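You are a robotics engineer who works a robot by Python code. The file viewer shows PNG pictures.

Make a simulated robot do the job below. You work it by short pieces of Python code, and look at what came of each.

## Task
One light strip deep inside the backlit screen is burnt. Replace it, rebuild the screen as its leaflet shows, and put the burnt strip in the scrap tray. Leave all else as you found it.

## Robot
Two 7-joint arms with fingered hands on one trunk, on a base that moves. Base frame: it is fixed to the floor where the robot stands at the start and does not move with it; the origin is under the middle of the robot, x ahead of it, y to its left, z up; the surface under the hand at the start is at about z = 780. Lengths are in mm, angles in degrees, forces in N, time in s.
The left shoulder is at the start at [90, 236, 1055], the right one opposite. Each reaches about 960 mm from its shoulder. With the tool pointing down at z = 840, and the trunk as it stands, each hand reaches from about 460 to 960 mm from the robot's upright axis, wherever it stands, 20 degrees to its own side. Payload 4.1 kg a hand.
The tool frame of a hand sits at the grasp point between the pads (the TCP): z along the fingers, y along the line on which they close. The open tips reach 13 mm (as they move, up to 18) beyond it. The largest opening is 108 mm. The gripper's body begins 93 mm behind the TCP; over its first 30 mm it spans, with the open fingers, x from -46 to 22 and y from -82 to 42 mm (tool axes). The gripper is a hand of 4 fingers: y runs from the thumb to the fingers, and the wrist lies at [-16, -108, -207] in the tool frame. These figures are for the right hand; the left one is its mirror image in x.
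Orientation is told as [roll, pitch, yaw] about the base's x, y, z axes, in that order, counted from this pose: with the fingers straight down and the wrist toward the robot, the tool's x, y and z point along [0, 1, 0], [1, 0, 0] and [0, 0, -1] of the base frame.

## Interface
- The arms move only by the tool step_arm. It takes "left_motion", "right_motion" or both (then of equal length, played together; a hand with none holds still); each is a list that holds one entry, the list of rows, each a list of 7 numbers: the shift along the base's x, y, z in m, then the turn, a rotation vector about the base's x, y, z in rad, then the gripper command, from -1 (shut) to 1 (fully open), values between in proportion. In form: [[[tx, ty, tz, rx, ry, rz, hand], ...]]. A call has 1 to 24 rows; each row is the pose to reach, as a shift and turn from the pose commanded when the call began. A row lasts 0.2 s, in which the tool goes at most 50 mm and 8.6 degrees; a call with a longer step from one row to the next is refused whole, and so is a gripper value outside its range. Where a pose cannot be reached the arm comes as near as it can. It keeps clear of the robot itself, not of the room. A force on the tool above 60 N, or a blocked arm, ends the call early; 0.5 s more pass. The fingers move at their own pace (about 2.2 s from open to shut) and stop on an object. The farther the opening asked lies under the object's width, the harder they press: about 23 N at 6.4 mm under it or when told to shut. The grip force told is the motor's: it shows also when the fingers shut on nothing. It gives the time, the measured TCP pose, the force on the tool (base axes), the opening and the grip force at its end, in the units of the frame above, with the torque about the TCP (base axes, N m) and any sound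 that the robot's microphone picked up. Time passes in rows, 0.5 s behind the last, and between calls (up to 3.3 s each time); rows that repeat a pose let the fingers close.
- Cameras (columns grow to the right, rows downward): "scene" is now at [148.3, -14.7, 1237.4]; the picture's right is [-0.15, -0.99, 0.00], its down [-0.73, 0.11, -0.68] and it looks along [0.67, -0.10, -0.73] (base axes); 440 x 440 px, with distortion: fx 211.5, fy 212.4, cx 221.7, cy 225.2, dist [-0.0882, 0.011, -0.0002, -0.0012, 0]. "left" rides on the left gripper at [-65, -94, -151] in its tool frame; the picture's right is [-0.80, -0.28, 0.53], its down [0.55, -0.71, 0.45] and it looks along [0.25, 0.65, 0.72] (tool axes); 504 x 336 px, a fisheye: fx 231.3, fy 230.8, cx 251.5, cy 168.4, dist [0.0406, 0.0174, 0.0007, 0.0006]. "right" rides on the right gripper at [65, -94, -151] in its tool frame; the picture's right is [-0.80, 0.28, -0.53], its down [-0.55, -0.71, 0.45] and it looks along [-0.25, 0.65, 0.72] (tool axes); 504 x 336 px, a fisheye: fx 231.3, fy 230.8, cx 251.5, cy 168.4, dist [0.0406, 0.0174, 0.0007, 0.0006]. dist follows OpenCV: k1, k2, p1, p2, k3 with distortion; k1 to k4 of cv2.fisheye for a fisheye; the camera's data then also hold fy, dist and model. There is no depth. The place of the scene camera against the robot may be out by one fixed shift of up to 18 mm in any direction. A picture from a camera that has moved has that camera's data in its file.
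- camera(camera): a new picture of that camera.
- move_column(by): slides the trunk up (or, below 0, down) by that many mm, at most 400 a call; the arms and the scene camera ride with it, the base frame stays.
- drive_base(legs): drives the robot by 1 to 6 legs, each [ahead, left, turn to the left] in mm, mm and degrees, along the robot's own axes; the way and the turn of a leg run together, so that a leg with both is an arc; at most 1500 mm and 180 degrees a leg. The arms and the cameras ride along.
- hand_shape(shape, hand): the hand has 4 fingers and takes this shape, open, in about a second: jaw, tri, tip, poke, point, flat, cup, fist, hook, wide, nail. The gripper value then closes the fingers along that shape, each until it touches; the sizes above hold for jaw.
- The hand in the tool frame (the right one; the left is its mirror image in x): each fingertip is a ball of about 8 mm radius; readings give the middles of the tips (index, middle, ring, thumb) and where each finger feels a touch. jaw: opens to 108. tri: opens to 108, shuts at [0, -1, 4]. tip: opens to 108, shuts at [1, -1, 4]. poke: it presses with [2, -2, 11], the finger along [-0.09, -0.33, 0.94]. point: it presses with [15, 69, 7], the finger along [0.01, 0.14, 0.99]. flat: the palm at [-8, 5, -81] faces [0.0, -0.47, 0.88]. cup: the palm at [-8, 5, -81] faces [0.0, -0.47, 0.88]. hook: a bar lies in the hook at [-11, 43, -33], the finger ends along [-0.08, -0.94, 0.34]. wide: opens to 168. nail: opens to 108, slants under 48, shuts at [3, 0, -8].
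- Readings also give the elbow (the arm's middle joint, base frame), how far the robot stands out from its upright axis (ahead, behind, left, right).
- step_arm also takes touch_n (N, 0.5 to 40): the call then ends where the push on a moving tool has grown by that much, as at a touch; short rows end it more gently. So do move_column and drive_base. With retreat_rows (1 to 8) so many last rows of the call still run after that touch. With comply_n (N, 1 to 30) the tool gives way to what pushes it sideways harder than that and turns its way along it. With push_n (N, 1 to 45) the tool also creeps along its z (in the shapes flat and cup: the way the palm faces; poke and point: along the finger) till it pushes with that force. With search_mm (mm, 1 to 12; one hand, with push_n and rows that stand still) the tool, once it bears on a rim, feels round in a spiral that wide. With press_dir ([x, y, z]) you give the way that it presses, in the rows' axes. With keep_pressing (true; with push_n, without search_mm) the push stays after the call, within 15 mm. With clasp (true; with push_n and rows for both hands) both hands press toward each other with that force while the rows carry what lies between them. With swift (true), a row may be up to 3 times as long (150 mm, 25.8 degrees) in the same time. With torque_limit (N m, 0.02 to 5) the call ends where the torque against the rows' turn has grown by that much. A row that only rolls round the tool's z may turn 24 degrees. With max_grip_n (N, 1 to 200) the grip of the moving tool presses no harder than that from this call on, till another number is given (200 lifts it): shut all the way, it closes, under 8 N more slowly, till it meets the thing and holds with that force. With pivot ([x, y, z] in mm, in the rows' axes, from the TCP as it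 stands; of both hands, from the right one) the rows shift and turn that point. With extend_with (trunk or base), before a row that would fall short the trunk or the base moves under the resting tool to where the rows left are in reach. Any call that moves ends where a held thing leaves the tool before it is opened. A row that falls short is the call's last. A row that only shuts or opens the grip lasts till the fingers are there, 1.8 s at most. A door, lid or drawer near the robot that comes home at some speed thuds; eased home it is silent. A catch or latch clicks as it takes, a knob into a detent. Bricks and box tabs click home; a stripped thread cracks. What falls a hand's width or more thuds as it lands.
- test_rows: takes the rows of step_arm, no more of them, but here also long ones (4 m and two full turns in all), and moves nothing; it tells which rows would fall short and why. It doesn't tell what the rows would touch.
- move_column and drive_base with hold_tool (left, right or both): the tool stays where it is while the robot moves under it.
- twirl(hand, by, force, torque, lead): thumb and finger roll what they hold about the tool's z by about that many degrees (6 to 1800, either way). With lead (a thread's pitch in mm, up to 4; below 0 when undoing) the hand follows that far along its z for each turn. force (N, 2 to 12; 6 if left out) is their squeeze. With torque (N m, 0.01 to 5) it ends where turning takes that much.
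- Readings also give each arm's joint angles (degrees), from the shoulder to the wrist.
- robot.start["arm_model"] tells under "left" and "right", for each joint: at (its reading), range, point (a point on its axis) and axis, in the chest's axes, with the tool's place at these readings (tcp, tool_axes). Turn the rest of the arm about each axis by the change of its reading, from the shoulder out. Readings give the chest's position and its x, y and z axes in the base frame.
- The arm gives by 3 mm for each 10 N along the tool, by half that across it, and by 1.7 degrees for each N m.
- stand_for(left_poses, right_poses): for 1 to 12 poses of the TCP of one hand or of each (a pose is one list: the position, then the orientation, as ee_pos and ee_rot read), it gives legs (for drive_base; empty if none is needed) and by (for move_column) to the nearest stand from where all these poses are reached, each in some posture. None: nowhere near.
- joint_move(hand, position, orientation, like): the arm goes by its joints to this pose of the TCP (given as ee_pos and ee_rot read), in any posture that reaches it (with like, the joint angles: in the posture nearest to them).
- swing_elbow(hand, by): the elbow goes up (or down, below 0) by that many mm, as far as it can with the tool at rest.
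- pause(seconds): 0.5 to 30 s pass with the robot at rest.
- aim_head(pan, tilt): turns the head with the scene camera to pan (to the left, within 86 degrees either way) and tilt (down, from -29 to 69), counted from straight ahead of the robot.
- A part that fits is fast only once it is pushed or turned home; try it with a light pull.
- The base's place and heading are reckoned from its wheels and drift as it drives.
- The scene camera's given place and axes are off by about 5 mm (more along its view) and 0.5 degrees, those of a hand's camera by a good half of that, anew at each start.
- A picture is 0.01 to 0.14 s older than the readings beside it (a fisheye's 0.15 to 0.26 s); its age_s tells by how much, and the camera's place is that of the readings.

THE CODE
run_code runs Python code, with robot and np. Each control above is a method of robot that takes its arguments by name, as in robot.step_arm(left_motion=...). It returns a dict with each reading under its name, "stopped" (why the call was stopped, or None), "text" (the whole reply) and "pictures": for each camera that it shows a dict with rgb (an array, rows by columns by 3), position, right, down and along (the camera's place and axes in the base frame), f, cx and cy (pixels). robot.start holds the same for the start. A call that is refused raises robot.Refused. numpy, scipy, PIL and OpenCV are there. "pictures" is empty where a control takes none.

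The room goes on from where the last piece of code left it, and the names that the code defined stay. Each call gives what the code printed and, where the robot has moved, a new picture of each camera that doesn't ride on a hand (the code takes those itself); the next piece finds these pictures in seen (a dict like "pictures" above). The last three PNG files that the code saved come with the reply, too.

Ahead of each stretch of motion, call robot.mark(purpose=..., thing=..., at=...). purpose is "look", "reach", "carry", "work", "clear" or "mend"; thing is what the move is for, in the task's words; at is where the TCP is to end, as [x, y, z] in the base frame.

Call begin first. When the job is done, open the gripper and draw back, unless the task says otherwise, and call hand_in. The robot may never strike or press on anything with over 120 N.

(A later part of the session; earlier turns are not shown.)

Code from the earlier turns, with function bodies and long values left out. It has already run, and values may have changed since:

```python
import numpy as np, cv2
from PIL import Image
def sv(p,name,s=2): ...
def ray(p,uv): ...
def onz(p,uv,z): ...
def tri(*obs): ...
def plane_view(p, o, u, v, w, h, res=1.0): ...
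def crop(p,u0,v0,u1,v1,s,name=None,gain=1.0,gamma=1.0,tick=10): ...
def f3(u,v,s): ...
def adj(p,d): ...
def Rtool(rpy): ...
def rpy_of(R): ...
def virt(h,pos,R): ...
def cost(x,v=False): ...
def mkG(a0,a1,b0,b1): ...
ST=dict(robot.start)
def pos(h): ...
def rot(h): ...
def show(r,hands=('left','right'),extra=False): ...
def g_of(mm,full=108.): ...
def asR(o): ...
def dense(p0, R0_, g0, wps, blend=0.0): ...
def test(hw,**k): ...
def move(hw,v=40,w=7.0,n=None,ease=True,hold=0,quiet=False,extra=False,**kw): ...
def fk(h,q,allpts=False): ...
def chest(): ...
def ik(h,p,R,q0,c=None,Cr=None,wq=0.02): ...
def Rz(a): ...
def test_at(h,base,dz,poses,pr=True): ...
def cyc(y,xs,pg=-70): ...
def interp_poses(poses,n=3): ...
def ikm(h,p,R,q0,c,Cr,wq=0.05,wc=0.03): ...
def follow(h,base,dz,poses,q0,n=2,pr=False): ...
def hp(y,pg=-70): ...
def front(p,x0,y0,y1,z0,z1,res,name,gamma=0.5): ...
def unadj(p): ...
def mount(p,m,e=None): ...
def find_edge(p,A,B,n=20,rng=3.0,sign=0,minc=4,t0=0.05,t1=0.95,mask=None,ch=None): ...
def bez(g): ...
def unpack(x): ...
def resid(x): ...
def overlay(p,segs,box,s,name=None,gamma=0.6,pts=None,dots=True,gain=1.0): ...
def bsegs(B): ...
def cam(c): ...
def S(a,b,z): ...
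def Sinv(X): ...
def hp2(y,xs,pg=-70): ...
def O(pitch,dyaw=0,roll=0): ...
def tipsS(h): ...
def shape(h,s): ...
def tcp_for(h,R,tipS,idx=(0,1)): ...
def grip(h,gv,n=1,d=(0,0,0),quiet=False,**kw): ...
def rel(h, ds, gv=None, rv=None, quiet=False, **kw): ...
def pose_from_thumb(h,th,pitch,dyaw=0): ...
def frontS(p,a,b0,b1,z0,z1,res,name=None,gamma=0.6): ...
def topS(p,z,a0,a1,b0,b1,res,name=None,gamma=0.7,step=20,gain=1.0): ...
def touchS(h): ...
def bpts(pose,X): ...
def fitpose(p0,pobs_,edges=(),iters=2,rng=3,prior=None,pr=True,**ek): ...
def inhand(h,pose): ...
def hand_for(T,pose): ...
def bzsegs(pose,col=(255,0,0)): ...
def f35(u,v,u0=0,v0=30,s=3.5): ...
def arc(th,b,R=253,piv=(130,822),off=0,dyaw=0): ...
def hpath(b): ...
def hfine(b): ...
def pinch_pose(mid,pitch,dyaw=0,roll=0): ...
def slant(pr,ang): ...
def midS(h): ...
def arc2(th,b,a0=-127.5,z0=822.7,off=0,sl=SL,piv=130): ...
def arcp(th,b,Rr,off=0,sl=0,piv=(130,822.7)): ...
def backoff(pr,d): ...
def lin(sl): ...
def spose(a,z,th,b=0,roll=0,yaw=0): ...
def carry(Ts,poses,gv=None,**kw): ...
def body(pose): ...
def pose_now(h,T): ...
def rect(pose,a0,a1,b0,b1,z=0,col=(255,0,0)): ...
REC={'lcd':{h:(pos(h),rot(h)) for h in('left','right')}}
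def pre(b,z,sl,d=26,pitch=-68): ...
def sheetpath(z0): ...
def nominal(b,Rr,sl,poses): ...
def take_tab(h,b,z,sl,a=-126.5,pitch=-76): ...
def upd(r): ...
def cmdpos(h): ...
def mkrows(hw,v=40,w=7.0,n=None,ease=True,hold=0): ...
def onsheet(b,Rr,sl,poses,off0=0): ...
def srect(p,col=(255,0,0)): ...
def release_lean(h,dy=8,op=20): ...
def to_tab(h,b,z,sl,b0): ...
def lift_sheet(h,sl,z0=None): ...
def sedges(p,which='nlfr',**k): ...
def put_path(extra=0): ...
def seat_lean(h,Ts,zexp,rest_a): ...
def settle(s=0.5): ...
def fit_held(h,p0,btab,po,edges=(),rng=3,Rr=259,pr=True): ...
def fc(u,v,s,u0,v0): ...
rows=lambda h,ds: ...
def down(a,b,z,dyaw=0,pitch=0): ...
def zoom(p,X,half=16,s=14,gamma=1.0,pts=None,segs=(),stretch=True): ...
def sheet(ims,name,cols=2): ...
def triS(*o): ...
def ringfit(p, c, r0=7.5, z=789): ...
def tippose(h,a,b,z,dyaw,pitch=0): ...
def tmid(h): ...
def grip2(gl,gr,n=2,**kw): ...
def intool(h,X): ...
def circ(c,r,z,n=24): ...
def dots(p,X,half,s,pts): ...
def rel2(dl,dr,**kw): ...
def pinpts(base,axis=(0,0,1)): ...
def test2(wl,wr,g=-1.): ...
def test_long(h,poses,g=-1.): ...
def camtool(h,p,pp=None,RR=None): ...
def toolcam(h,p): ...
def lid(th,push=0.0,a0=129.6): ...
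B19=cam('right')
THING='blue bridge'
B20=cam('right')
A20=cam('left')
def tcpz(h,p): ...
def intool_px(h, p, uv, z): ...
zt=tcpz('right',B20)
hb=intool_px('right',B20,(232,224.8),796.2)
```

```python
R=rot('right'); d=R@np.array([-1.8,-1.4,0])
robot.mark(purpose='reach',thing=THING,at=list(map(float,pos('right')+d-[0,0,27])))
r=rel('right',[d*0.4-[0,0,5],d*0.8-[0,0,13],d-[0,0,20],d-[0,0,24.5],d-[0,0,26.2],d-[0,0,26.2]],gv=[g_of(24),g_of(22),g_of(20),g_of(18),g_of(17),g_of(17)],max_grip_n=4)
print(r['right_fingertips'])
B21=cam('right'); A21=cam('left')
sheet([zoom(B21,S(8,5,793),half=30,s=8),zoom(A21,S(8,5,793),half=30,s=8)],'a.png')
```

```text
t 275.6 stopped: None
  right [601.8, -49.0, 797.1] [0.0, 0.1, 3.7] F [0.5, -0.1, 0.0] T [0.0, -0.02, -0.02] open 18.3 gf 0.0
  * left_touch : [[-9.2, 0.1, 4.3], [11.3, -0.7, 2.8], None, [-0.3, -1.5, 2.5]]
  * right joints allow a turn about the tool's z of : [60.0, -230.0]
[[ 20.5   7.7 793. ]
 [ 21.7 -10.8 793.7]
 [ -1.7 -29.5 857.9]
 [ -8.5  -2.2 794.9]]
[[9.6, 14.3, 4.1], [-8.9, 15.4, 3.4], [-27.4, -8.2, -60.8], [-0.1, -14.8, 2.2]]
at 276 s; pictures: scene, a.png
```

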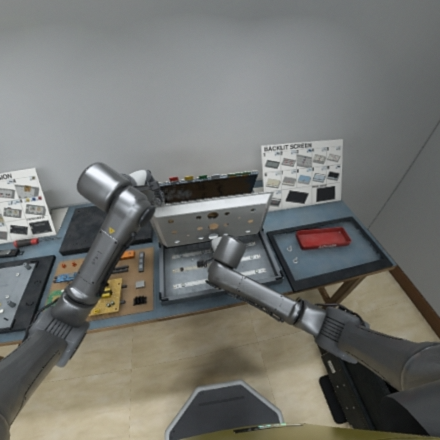

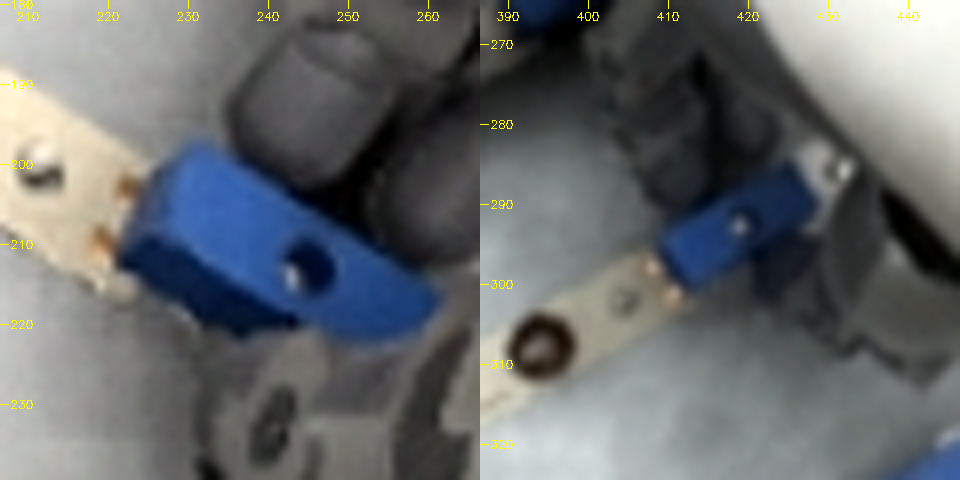

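```python
print(tcpz('right',B21),intool_px('right',B21,(245.2,212.9),796.2))
d=np.array([0,0,-1.5])
r=rel('right',[d*0.6,d,d,d,d],gv=[g_of(14),g_of(10),g_of(6),g_of(2),-1],max_grip_n=23)
r=settle(); show(r,['right']); print(r['right_fingertips'],touchS('right'))
B22=cam('right'); A22=cam('left')
sheet([zoom(B22,S(8,5,793),half=30,s=8),zoom(A22,S(8,5,793),half=30,s=8)],'a.png')
```

```text
797.8680845598495 [ 0.95 -0.76  1.67]
t 277.4 stopped: None
  right [601.9, -48.8, 797.0] [0.0, 0.0, 3.9] F [-3.3, -0.5, 0.3] T [0.04, -0.02, 0.01] open 10.3 gf 23.4
  * left_mean force : [-0.08, -0.18, 0.25]
  * left_touch : [[-10.1, 0.6, 4.0], [10.8, -1.2, 3.0], None, [-0.7, -1.9, 1.7]]
  * right_mean force : [-3.09, -0.69, 0.32]
  * right_touch : [[7.9, 6.1, 2.9], [-9.7, 5.9, 2.4], None, [1.6, -5.8, 2.3]]
  * right joints allow a turn about the tool's z of : [60.0, -230.0]
[[ 16.6   6.2 794.1]
 [ 17.4 -10.6 793.3]
 [  1.7 -29.9 867.3]
 [ -4.4  -1.1 794.1]]
t 277.9 stopped: None
  right [602.0, -49.1, 797.0] [0.0, 0.1, 3.8] F [-3.9, -1.7, -0.4] T [-0.05, -0.01, 0.0] open 10.4 gf 22.9
  * left_mean force : [-0.22, 0.4, -0.09]
  * left_touch : [[-9.6, 0.4, 4.4], [11.0, -0.6, 3.2], None, [-0.9, -1.9, 1.8]]
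  * right_mean force : [-3.07, -1.46, 0.41]
  * right_touch : [[9.8, 6.4, 3.1], [-7.5, 6.1, 2.8], None, [1.7, -6.4, 2.2]]
[[9.7, 10.6, 2.8], [-8.9, 10.9, 3.7], [-27.1, -5.8, -71.2], [0.8, -10.8, 2.9]] [[12.8, 7.7, 793.9], [12.6, -9.6, 794.2], None, [0.0, -0.5, 794.8]]
at 278 s; pictures: scene, a.png
```

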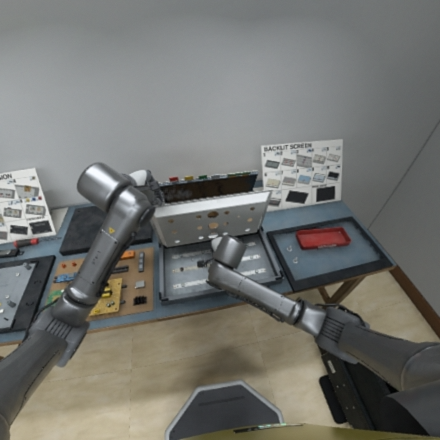

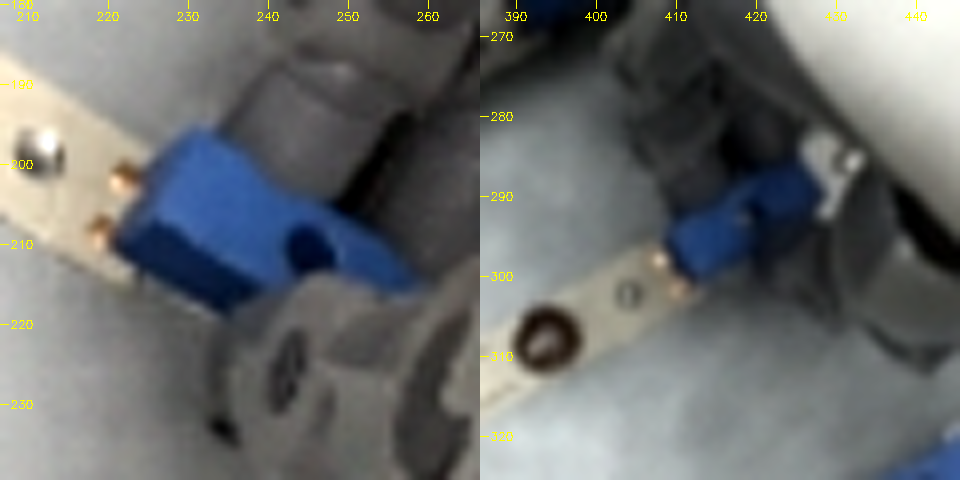

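```python
REC['bridge']=(pos('right'),rot('right'),ST['right_fingertips'],B22)
robot.mark(purpose='work',thing=THING,at=list(map(float,pos('right')+[0,0,13])))
r=rel('right',[(-0.4,-0.2,z) for z in (3,6,9.5,13)])
print(r['right_fingertips'])
B23=cam('right'); A23=cam('left')
sheet([zoom(B23,S(8,5,798),half=30,s=8),zoom(A23,S(8,5,798),half=30,s=8)],'a.png')
```

```text
t 279.2 stopped: None
  right [602.2, -48.2, 809.3] [0.0, 0.1, 3.8] F [-0.7, 0.5, 0.2] T [-0.02, 0.02, 0.0] open 9.4 gf 22.6
  * left_touch : [[-10.0, -0.4, 4.2], [10.7, -1.1, 3.3], None, [-0.8, -1.3, 1.9]]
  * right_touch : [[10.6, 7.2, 2.7], [-9.0, 6.3, 2.9], None, [1.6, -5.7, 2.6]]
  * right joints allow a turn about the tool's z of : [70.0, -230.0]
  * heard : pop
[[ 18.1   8.8 805.2]
 [ 17.1 -12.2 806.5]
 [  1.2 -28.4 880.5]
 [ -4.1  -0.5 806.4]]
[[10.0, 11.5, 4.1], [-11.0, 10.3, 2.8], [-27.1, -5.8, -71.2], [0.8, -10.8, 2.9]]
at 279 s; pictures: scene, a.png
```

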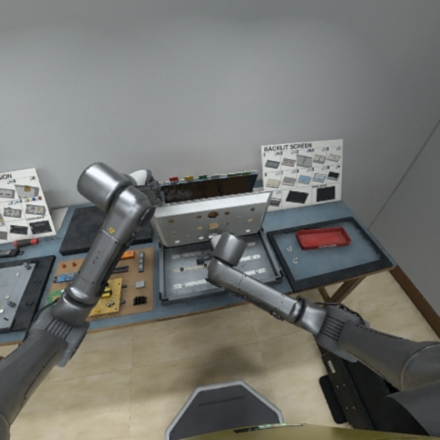

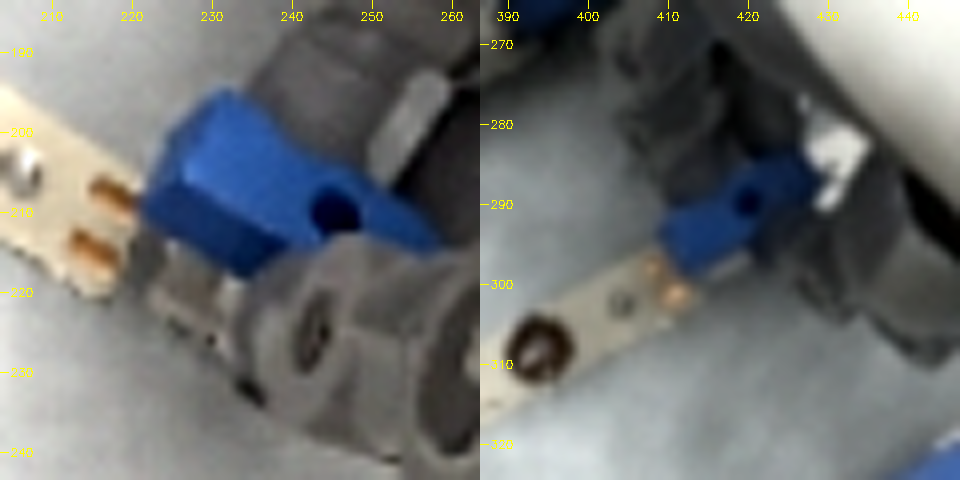

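```python
PARKB=np.array([-24.5,-28.])
t=pinch_pose((*PARKB,798),0,0.3)
robot.mark(purpose='carry',thing=THING,at=list(map(float,t[0]-[0,0,5])))
r=move({'right':[(pos('right')+[0,0,9],rot('right')),(t[0]+[4,4,14],t[1]),t]},v=[12,20,12],max_grip_n=10,quiet=True)
r=rel('right',[(0,0,-z) for z in (2,3.5,5,6.5,8)],touch_n=2)
B24=cam('right'); sheet([zoom(B24,pos('right'),half=40,s=8)],'a.png',1)
```

```text
t 282.4 stopped: stopped in row 5 (right hand): the force on the tool changed by as much as was asked; the commanded pose now lies on the row's line, as far along as the tool got
  right [573.3, -76.3, 795.6] [0.0, 0.1, 3.8] F [-0.3, 0.4, 0.5] T [0.02, 0.01, -0.03] open 11.4 gf 10.5
  * left_touch : [[-9.1, -1.2, 4.1], [11.8, 0.8, 3.1], None, [-0.9, -1.4, 2.2]]
  * right_touch : [[9.1, 6.3, 3.6], [-9.3, 6.9, 3.2], None, [0.6, -4.9, 2.6]]
  * right joints allow a turn about the tool's z of : [70.0, -250.0]
  * stopped in row 5 (right hand) : the force on the tool changed by as much as was asked; the commanded pose now lies on the row's line, as far along as the tool got
[[-12.  -18.5 792.2]
 [-11.6 -36.  791.4]
 [-29.3 -54.7 866.8]
 [-34.6 -26.8 792.7]]
at 282 s; pictures: scene, a.png
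```

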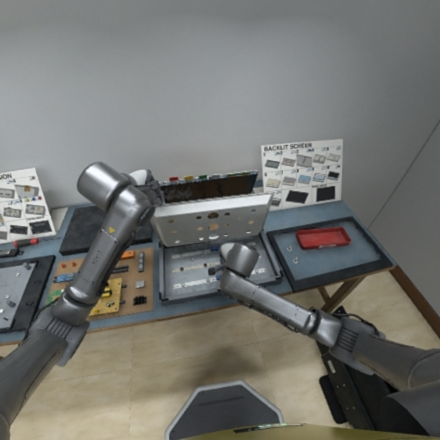

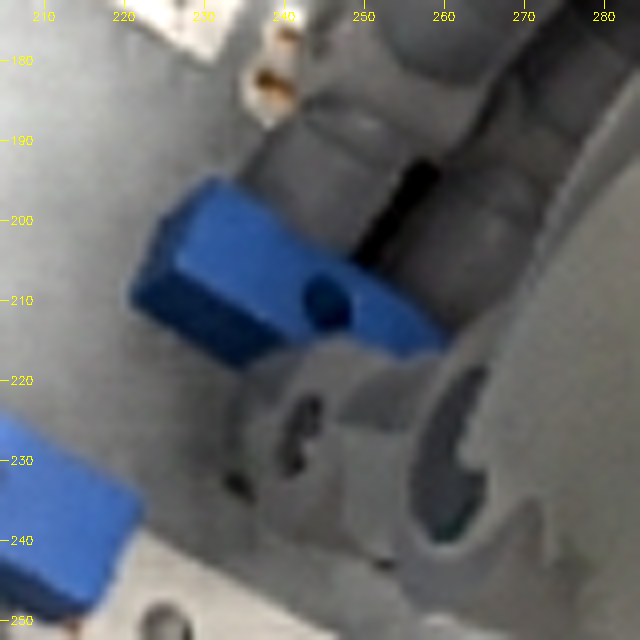

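```python
REC['parkB']=(pos('right'),rot('right'))
pr_,Rr_=pos('right'),rot('right')
THING='burnt light strip'
t=(S(0,92,830),O(0,0))
robot.mark(purpose='reach',thing=THING,at=list(map(float,S(8,92,795))))
r=move({'right':[(pr_+[0,0,1],Rr_,g_of(21)),(pr_+[0,0,1.5],Rr_,g_of(21)),(pr_+[0,0,22],Rr_,g_of(24)),(S(-12,30,830),O(0,0),g_of(45)),t+(g_of(60),)]},v=[1,1,14,30,30],ease=False,quiet=True)
r=shape('right','nail'); print(r['right_fingertips'],r['right_opening'],r['left_force'],r['right_force'])
r=move({'right':[(S(8,92,812),O(0,0),g_of(26))]},n=7,ease=False,hold=2,max_grip_n=5)
print(r['right_fingertips'])
B25=cam('right'); A25=cam('left'); sv(B25,'a.png',2)
sheet([zoom(B25,S(8,92,795),half=40,s=6),zoom(A25,S(8,92,795),half=40,s=6)],'b.png')
```

```text
[[0.6, 61.1, 2.5], [-10.3, -4.4, -47.5], [-27.2, -6.8, -59.9], [-7.4, -61.0, 1.7]] 107.3 [0.2, -0.8, -0.2] [-0.2, 0.5, 0.4]
t 288.6 stopped: None
  right [597.5, 45.5, 813.0] [-0.2, -0.2, 3.1] F [-0.9, 0.3, 1.0] T [0.0, 0.0, 0.03] open 47.6 gf 0.0
  * left_mean force : [-0.19, 0.2, 0.26]
  * left_touch : [[-8.7, -0.9, 4.4], [9.3, -0.9, 2.3], None, [-1.2, -2.3, 2.2]]
  * right_mean force : [0.0, -0.28, -0.12]
  * right joints allow a turn about the tool's z of : [50.0, -150.0]
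[[0.8, 21.3, -8.2], [-8.6, -4.5, -50.7], [-27.3, -7.3, -60.4], [-5.2, -44.0, 2.2]]
at 289 s; pictures: scene, a.png, b.png
```

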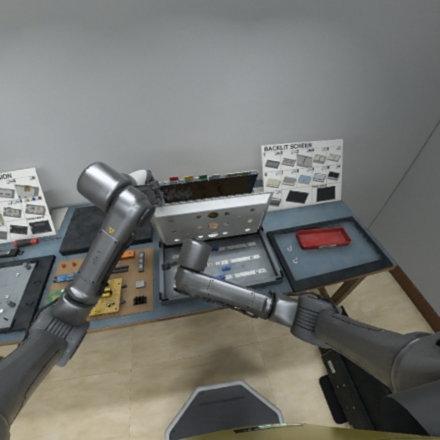

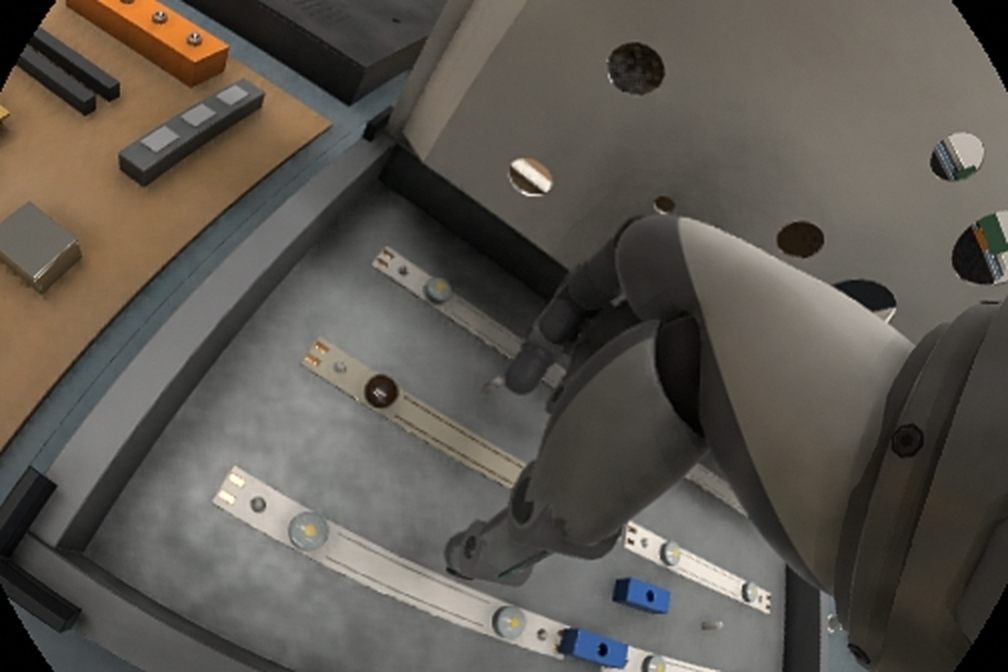

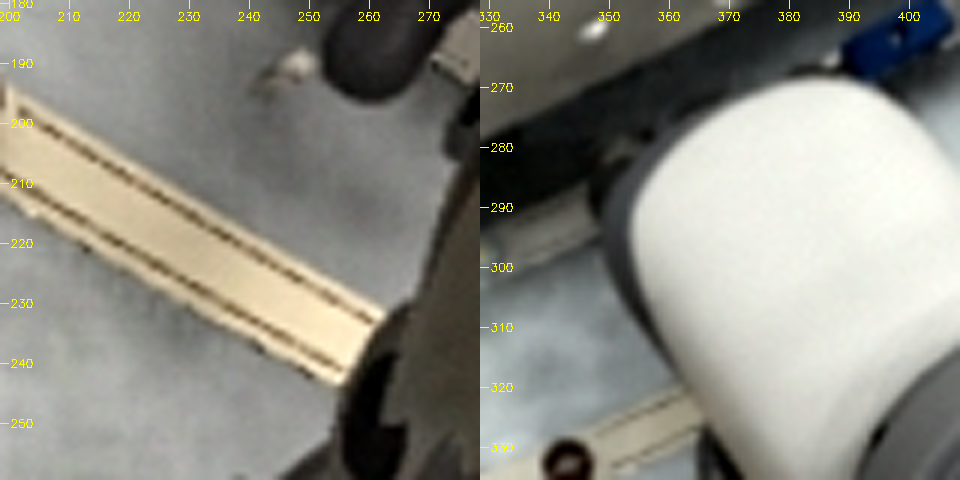

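```python
robot.mark(purpose='reach',thing=THING,at=list(map(float,S(8,76,795))))
r=move({'right':[(S(8,76,803),O(0,0),g_of(26))]},n=4,ease=True,hold=2,max_grip_n=12)
print(r['right_fingertips'],tipsS('right'))
B26=cam('right'); sheet([zoom(B26,S(8,76,795),half=45,s=10)],'a.png',1)
```

```text
t 290.4 stopped: None
  right [599.0, 29.0, 802.1] [0.2, -0.1, 3.6] F [0.8, -0.9, -0.3] T [-0.01, 0.03, 0.0] open 25.8 gf 0.0
  * left_mean force : [0.27, 0.14, -0.21]
  * left_touch : [[-9.4, -0.2, 2.7], [7.1, 0.0, 3.3], None, [-1.6, -1.8, 2.2]]
  * right_mean force : [0.16, -0.39, 0.05]
  * right joints allow a turn about the tool's z of : [50.0, -160.0]
[[1.4, 19.8, -7.1], [-8.6, -4.5, -50.7], [-25.9, -8.2, -59.1], [0.8, -22.2, -9.1]] [[ 27.9  77.4 809.2]
 [  3.6  67.2 852.8]
 [ -0.1  49.9 861.1]
 [-14.1  76.7 811.2]]
at 290 s; pictures: scene, a.png
```

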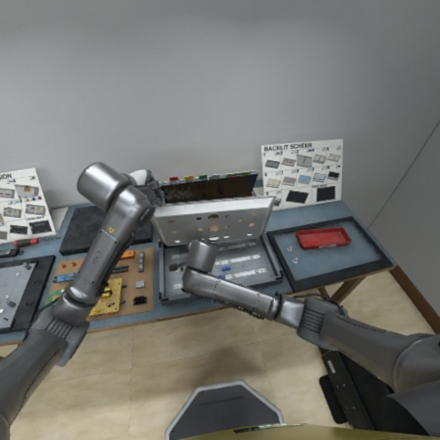

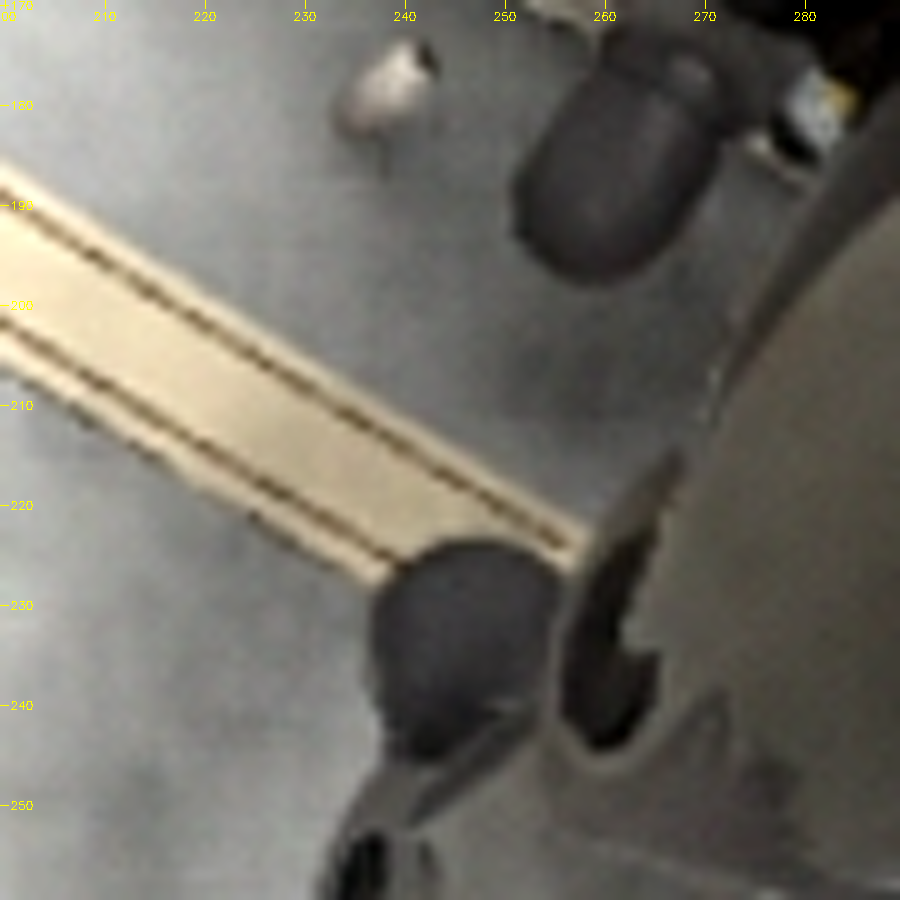

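```python
f_=intool_px('right',B26,(230,203.3),786.2); n_=intool_px('right',B26,(218,216.0),786.2); f2=intool_px('right',B26,(205,188.3),786.2); f3_=intool_px('right',B26,(255,220),786.2)
print(f_,n_,f2,f3_,tcpz('right',B26))
yc=(f_[1]+n_[1])/2; d=rot('right')@np.array([0,yc+1.2,0]); print(yc)
r=rel('right',[d*0.5-[0,0,3],d-[0,0,8],d-[0,0,11]],quiet=True)
r=grip('right',g_of(26),n=3,push_n=3)
print(r['text'][:600])
```

```text
[11.54  8.07 15.52] [16.87 -8.46 15.51] [36.81  7.62 15.61] [-15.98   6.6   15.43] 801.6691593991739
-0.19883999403131014
t 292.6 stopped: None
  right [600.5, 30.2, 786.8] [0.2, -0.1, 3.6] F [0.2, 0.6, -0.9] T [-0.02, -0.04, -0.03] open 25.8 gf 0.0
  * left_mean force : [0.16, 0.05, -0.03]
  * left_touch : [[-9.9, -1.2, 3.2], [7.9, -0.2, 2.8], None, [-1.7, -2.1, 1.8]]
  * right_mean force : [0.24, 0.12, 0.0]
  * right joints allow a turn about the tool's z of : [50.0, -150.0]
[[ 29.5  78.6 793.9]
 [  5.1  68.3 837.5]
 [  1.5  51.  845.8]
 [-12.5  77.8 795.9]]
time_s: 292.6
left_ee_pos: [662.3, 119.1, 1069.6]
left_ee_rot: [-14.1, -12.0, 3.3]
left_force: [0.0, 1.0, -0.3]
left_mean force: [0.16, 0.05, -0.03]
left_ft_torque: [-0.01, -0.02, 0.0]
left_opening: 0.0
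left_grasp_force: 23.1
left_shape: tri
left_fingertips: [[-11.6, 4.2, 3.4], [7.1, 4.9, 3.0], [26.6, -4.3, -70.6], [-0.9, -6.7, 1.6]]
left_touch: [[-9.9, -1.2, 3.2], [7.9, -0.2, 2.8], -, [-1.7, -2.1, 1.8]]
left_joint angles: [33.7, 20.4, -25.7, 119.6, 11.6, -91.8, 50.6]
left_elbow: [317.3, 334.1, 1009.7]
right_ee_pos: [600.5, 30.2, 786.8]
right_ee_rot: [0.2, -0.1, 3.6]
right_force: [0.2, 0.6, -0
at 293 s; pictures: scene
```

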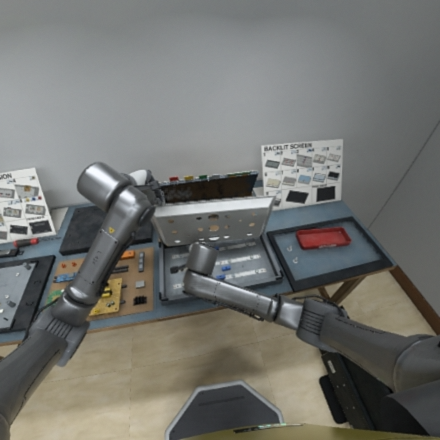

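```python
r=grip('right',g_of(26),n=5,push_n=3)
if r.get('right_mean force',r['right_force'])[2]>1.2 or r['right_force'][2]>2:
    r=grip('right',-1,n=6,push_n=3,max_grip_n=5)
    print(r['right_fingertips'])
B27=cam('right'); sheet([zoom(B27,S(8,86,788),half=60,s=8)],'a.png',1)
```

```text
t 294.1 stopped: None
  right [600.2, 28.9, 784.1] [0.2, -0.2, 3.6] F [0.9, 0.5, 2.6] T [0.0, -0.04, 0.04] open 26.7 gf 0.0
  * left_mean force : [-0.04, 0.03, 0.32]
  * left_touch : [[-9.6, -1.4, 2.0], [10.1, 0.6, 3.8], None, [-1.8, -2.0, 3.3]]
  * right_mean force : [0.54, 0.55, 2.12]
  * right_touch : [[5.6, 17.9, 0.1], None, None, [5.2, -18.0, 1.1]]
  * right joints allow a turn about the tool's z of : [50.0, -150.0]
[[ 30.6  77.3 791.9]
 [  4.7  67.  834.8]
 [  1.   49.7 843.1]
 [-12.9  76.5 793.1]]
t 295.8 stopped: None
  right [598.8, 28.8, 784.5] [0.2, -0.1, 3.7] F [-1.9, -1.5, 3.3] T [-0.03, 0.0, -0.04] open 9.3 gf 4.6
  * left_mean force : [-0.16, -0.01, 0.28]
  * left_touch : [[-5.6, -0.4, 3.3], [10.2, -0.8, 2.5], None, [-0.9, -1.2, 3.0]]
  * right_mean force : [-0.5, -0.58, 3.07]
  * right_touch : [[-0.4, 7.8, -1.0], None, None, [-2.4, -8.4, -0.5]]
  * right joints allow a turn about the tool's z of : [50.0, -150.0]
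[[ 20.1  78.8 792.5]
 [  3.7  66.7 840.4]
 [  1.   48.4 848. ]
 [ -5.8  76.9 792.3]]
[[2.9, 12.2, -8.0], [-8.9, -4.2, -55.9], [-27.2, -6.9, -63.6], [1.2, -13.7, -7.8]]
at 296 s; pictures: scene, a.png
```

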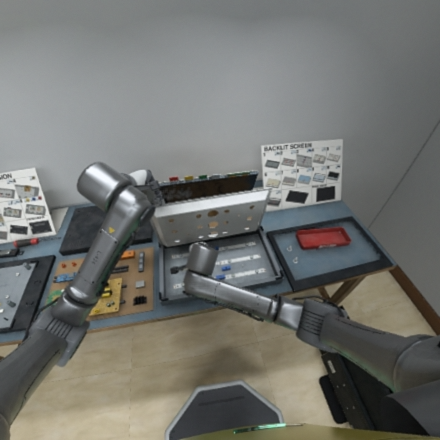

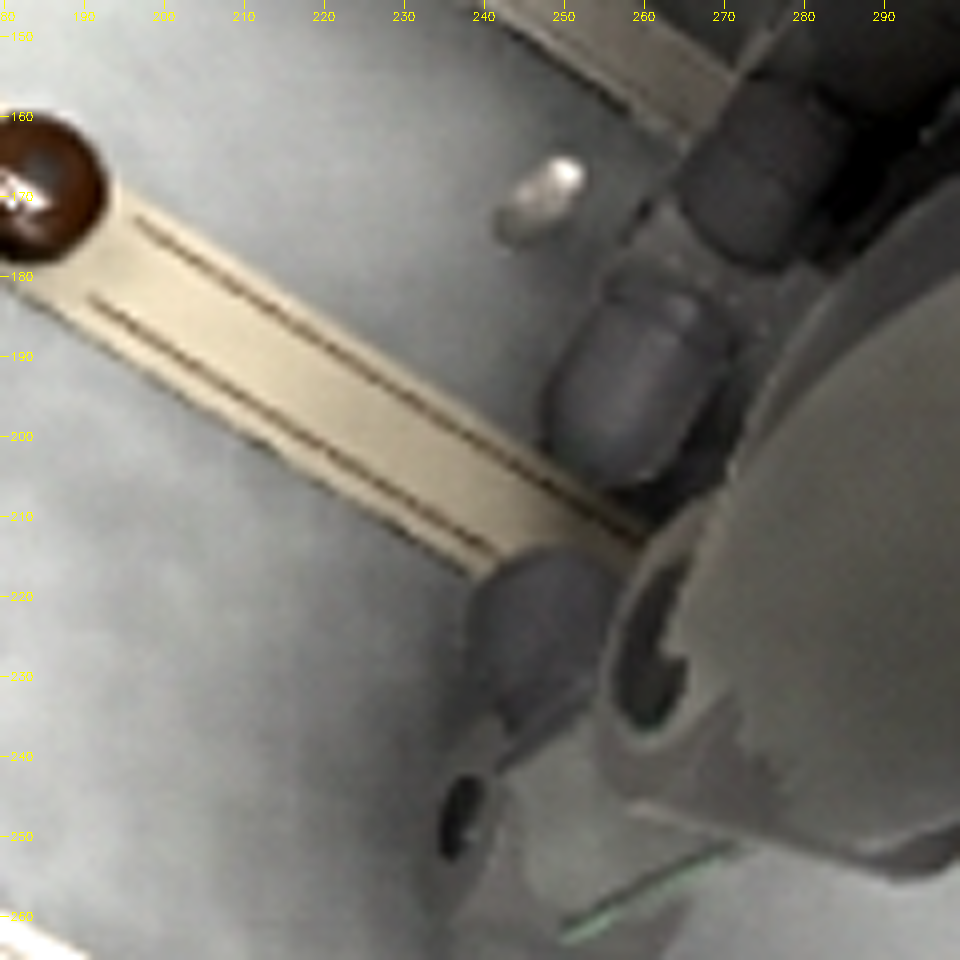

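```python
REC['strip']=(pos('right'),rot('right'),ST['right_fingertips'],B27)
robot.mark(purpose='work',thing=THING,at=list(map(float,pos('right')+[0,0,14])))
r=rel('right',[(0,0,z) for z in (3,8,14)],max_grip_n=8)
print(r['right_fingertips'])
B28=cam('right'); sv(B28,'a.png',2)
```

```text
t 297.2 stopped: stopped in row 3 (right hand): the held thing left the tool; the commanded pose is now the measured one
  right [599.7, 29.8, 797.4] [0.2, -0.1, 3.6] F [-0.4, 0.3, -0.9] T [0.0, 0.04, -0.04] open 0.0 gf 8.2
  * left_touch : [[-10.0, 0.1, 3.5], [10.5, -0.5, 3.4], None, [-0.9, -2.3, 3.2]]
  * right joints allow a turn about the tool's z of : [50.0, -160.0]
  * stopped in row 3 (right hand) : the held thing left the tool; the commanded pose is now the measured one
[[ 16.4  80.  804. ]
 [  4.6  66.5 849.9]
 [ -0.   49.4 857.2]
 [  1.4  78.  805.1]]
[[3.2, 7.5, -6.6], [-10.1, -4.2, -52.5], [-27.1, -8.9, -59.9], [1.3, -7.5, -7.7]]
at 297 s; pictures: scene, a.png
```

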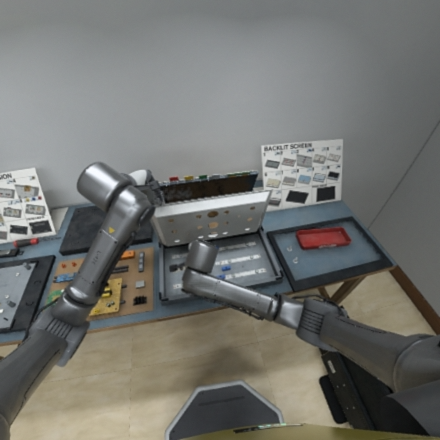

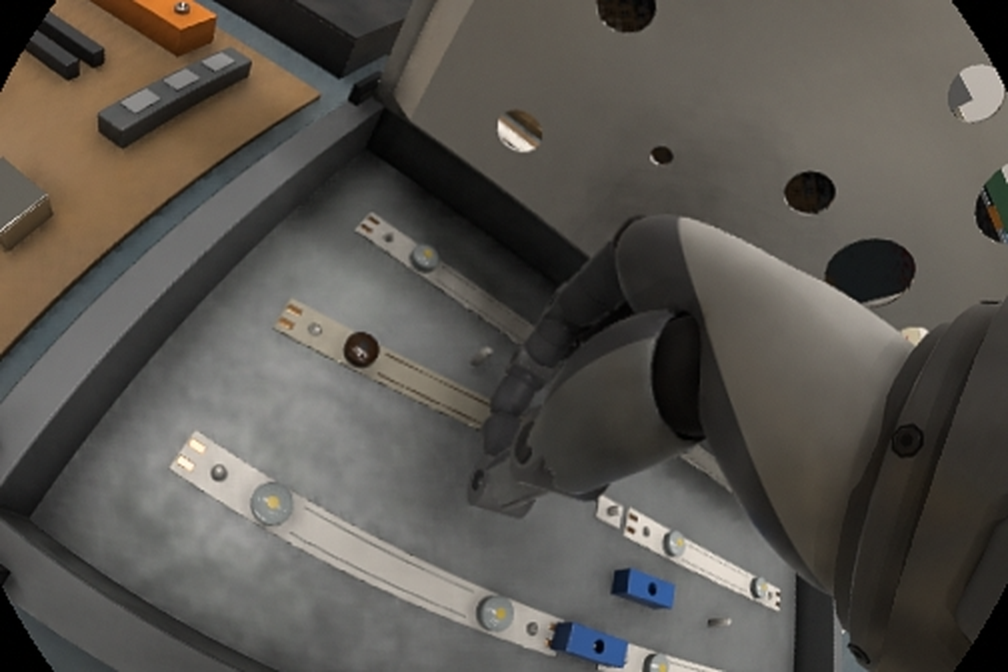

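```python
p_s,R_s=REC['strip'][:2]
robot.mark(purpose='mend',thing=THING,at=list(map(float,p_s)))
t=np.array([p_s[0]+0.5,p_s[1],787.0]); d=t-pos('right')
r=rel('right',[d*0.1,d*0.3,d*0.6,d*0.9,d],gv=[g_of(12),g_of(22),g_of(24),g_of(24),g_of(24)],quiet=True,max_grip_n=23)
print(r['right_opening'],r['right_fingertips'],r['right_force'])
r=grip('right',g_of(24),n=5,push_n=4)
if r['right_force'][2]>2:
    r=grip('right',-1,n=6,push_n=4)
    print(r['right_fingertips'])
B29=cam('right'); sheet([zoom(B29,S(8,86,788),half=60,s=8)],'a.png',1)
```

```text
22.6 [[2.2, 19.8, -6.8], [-8.7, -5.1, -51.2], [-27.1, -8.9, -59.9], [0.3, -19.9, -9.1]] [0.3, -0.1, -0.5]
t 300.2 stopped: None
  right [600.2, 29.4, 786.3] [0.2, -0.3, 3.7] F [0.7, 0.0, 4.0] T [0.03, -0.06, 0.02] open 23.1 gf 0.2
  * left_mean force : [0.11, 0.22, 0.09]
  * left_touch : [[-10.7, -2.1, 4.3], [9.0, -1.6, 3.1], None, [-0.6, -2.6, 2.6]]
  * right_mean force : [0.41, 0.33, 3.06]
  * right_touch : [[4.0, 16.4, 0.8], None, None, None]
  * right joints allow a turn about the tool's z of : [50.0, -150.0]
[[ 28.3  78.2 794.8]
 [  4.   67.4 837.4]
 [  0.3  49.  846.1]
 [-10.6  76.5 795.3]]
t 302.7 stopped: None
  right [598.0, 28.8, 784.3] [0.3, -0.1, 3.7] F [-0.5, 0.9, 4.4] T [0.05, 0.04, -0.02] open 0.0 gf 22.4
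  * left_mean force : [-0.08, 0.0, -0.17]
  * left_touch : [[-9.1, -2.0, 3.5], [9.9, -1.5, 3.9], None, [-1.1, -2.1, 3.2]]
  * right_mean force : [0.67, 0.02, 3.32]
  * right joints allow a turn about the tool's z of : [50.0, -150.0]
[[ 12.6  79.2 793.1]
 [  3.5  66.2 846.3]
 [  1.6  48.4 854.6]
 [  4.1  78.5 794.8]]
[[3.3, 5.5, -8.8], [-9.3, -3.6, -62.1], [-27.1, -5.5, -70.5], [2.7, -3.0, -10.5]]
at 303 s; pictures: scene, a.png
```

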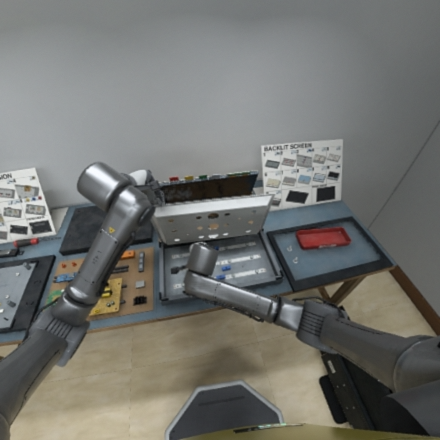

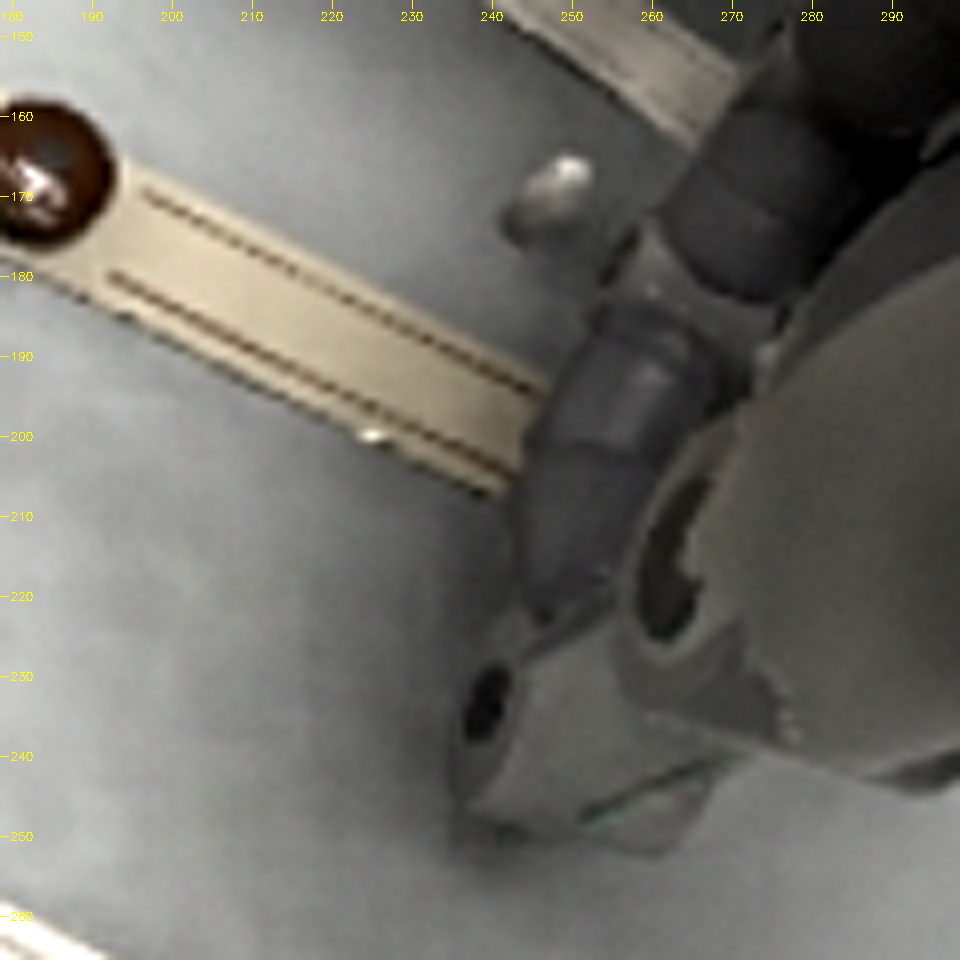

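```python
B30=cam('right'); A30=cam('left'); P30=cam('scene')
sv(B30,'a.png',2); crop(A30,290,230,504,336,5,'b.png',gamma=0.8); crop(P30,165,235,275,300,9,'c.png')
print(r['text'][-900:])
```

```text
9.9, -1.5, 3.9], -, [-1.1, -2.1, 3.2]]
left_joint angles: [33.7, 20.4, -25.7, 119.6, 11.6, -91.8, 50.6]
left_elbow: [317.3, 334.1, 1009.7]
right_ee_pos: [598.0, 28.8, 784.3]
right_ee_rot: [0.3, -0.1, 3.7]
right_force: [-0.5, 0.9, 4.4]
right_mean force: [0.67, 0.02, 3.32]
right_ft_torque: [0.05, 0.04, -0.02]
right_opening: 0.0
right_grasp_force: 22.4
right_shape: nail
right_fingertips: [[3.3, 5.5, -8.8], [-9.3, -3.6, -62.1], [-27.1, -5.5, -70.5], [2.7, -3.0, -10.5]]
right_joint angles: [28.5, 8.9, -56.1, 86.9, -4.1, -74.7, 62.5]
right_elbow: [274.5, -256.5, 967.1]
right joints allow a turn about the tool's z of: [50.0, -150.0]
trunk travel left (down, up): [-800.0, 140.0]
robot x, y, heading: [0.5, 1.7, -0.4]
stands out: [703.0, 289.0, 411.0, 329.0]
chest position: [4.6, 1.2, 1292.4]
chest axes: [[1.0, 0.0, -0.0034], [0.0, 1.0, -0.0006], [0.0034, 0.0006, 1.0]]
head pan, tilt: [-8.5, 46.9]
at 303 s; pictures: a.png, b.png, c.png
```

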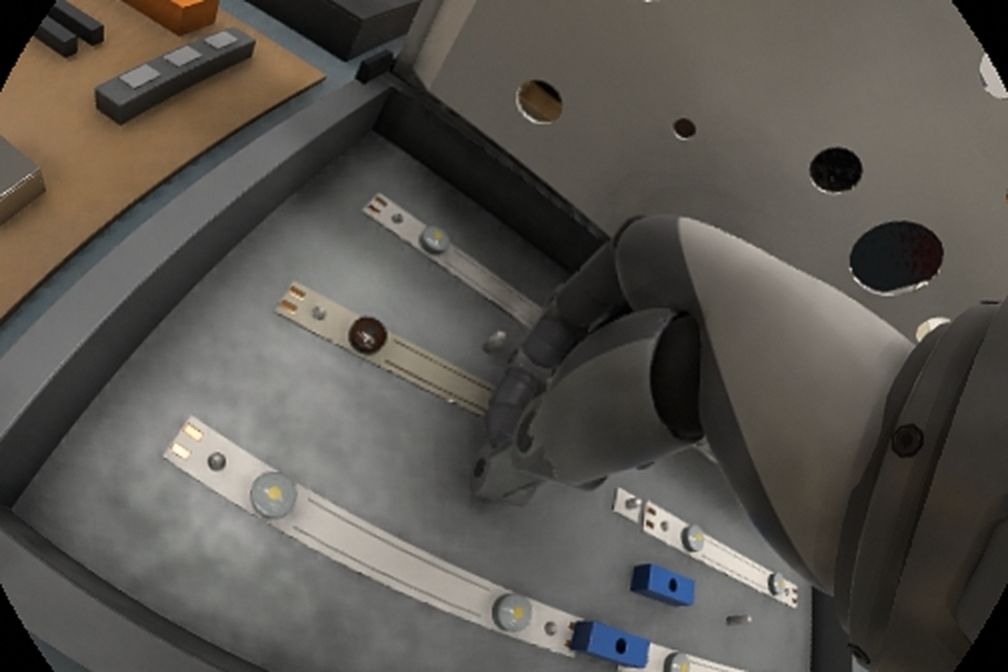

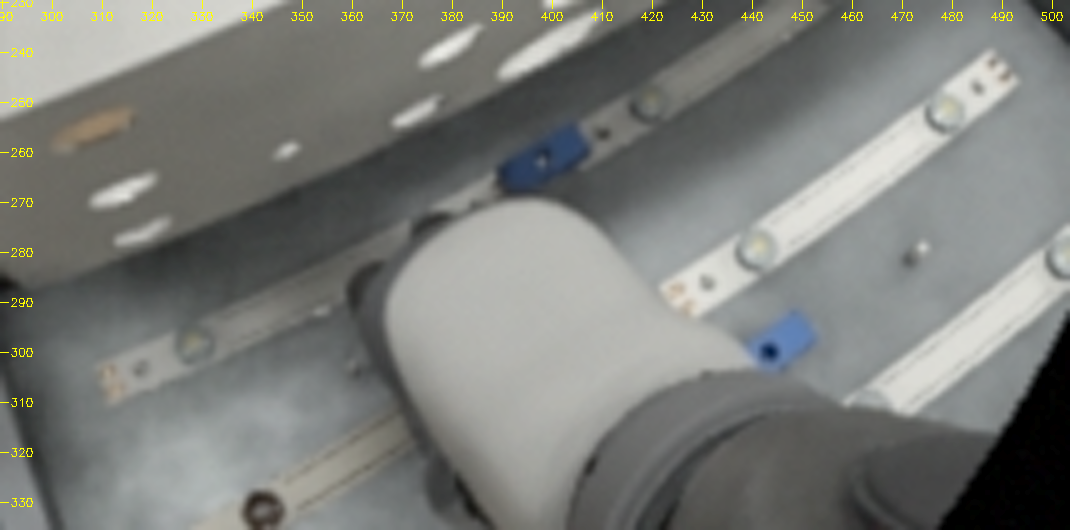

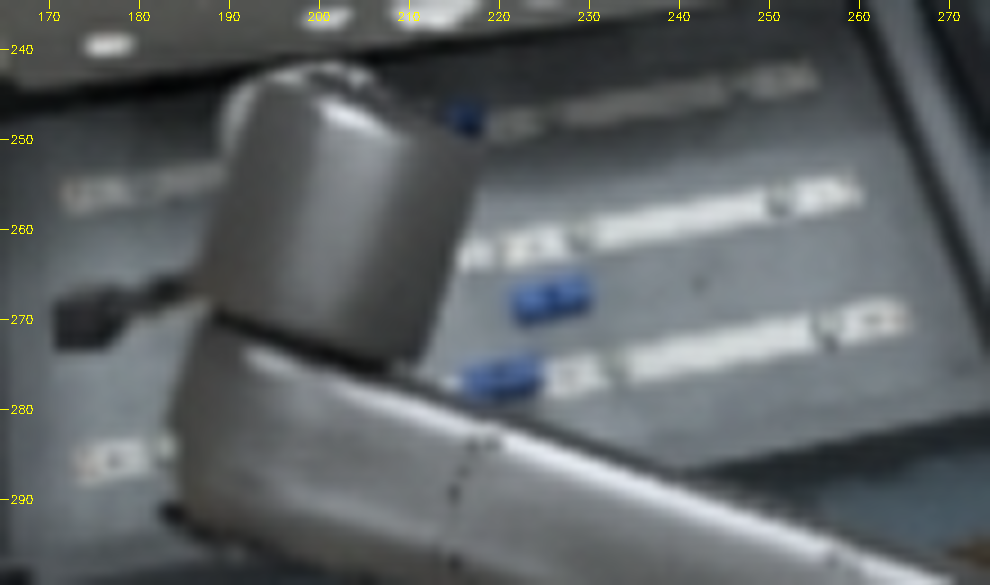

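```python
im1=topS(B30,786.2,-20,60,40,185,0.15,None,gamma=0.8,step=10); im2=topS(B27,786.2,-20,60,40,185,0.15,None,gamma=0.8,step=10)
Image.fromarray(np.vstack([im1,im2])).save('a.png')
im1=topS(A30,786.2,-20,60,40,185,0.15,None,gamma=0.8,step=10); im2=topS(A20,786.2,-20,60,40,185,0.15,None,gamma=0.8,step=10)
Image.fromarray(np.vstack([im1,im2])).save('b.png')
```

```text
at 303 s; pictures: a.png, b.png
```

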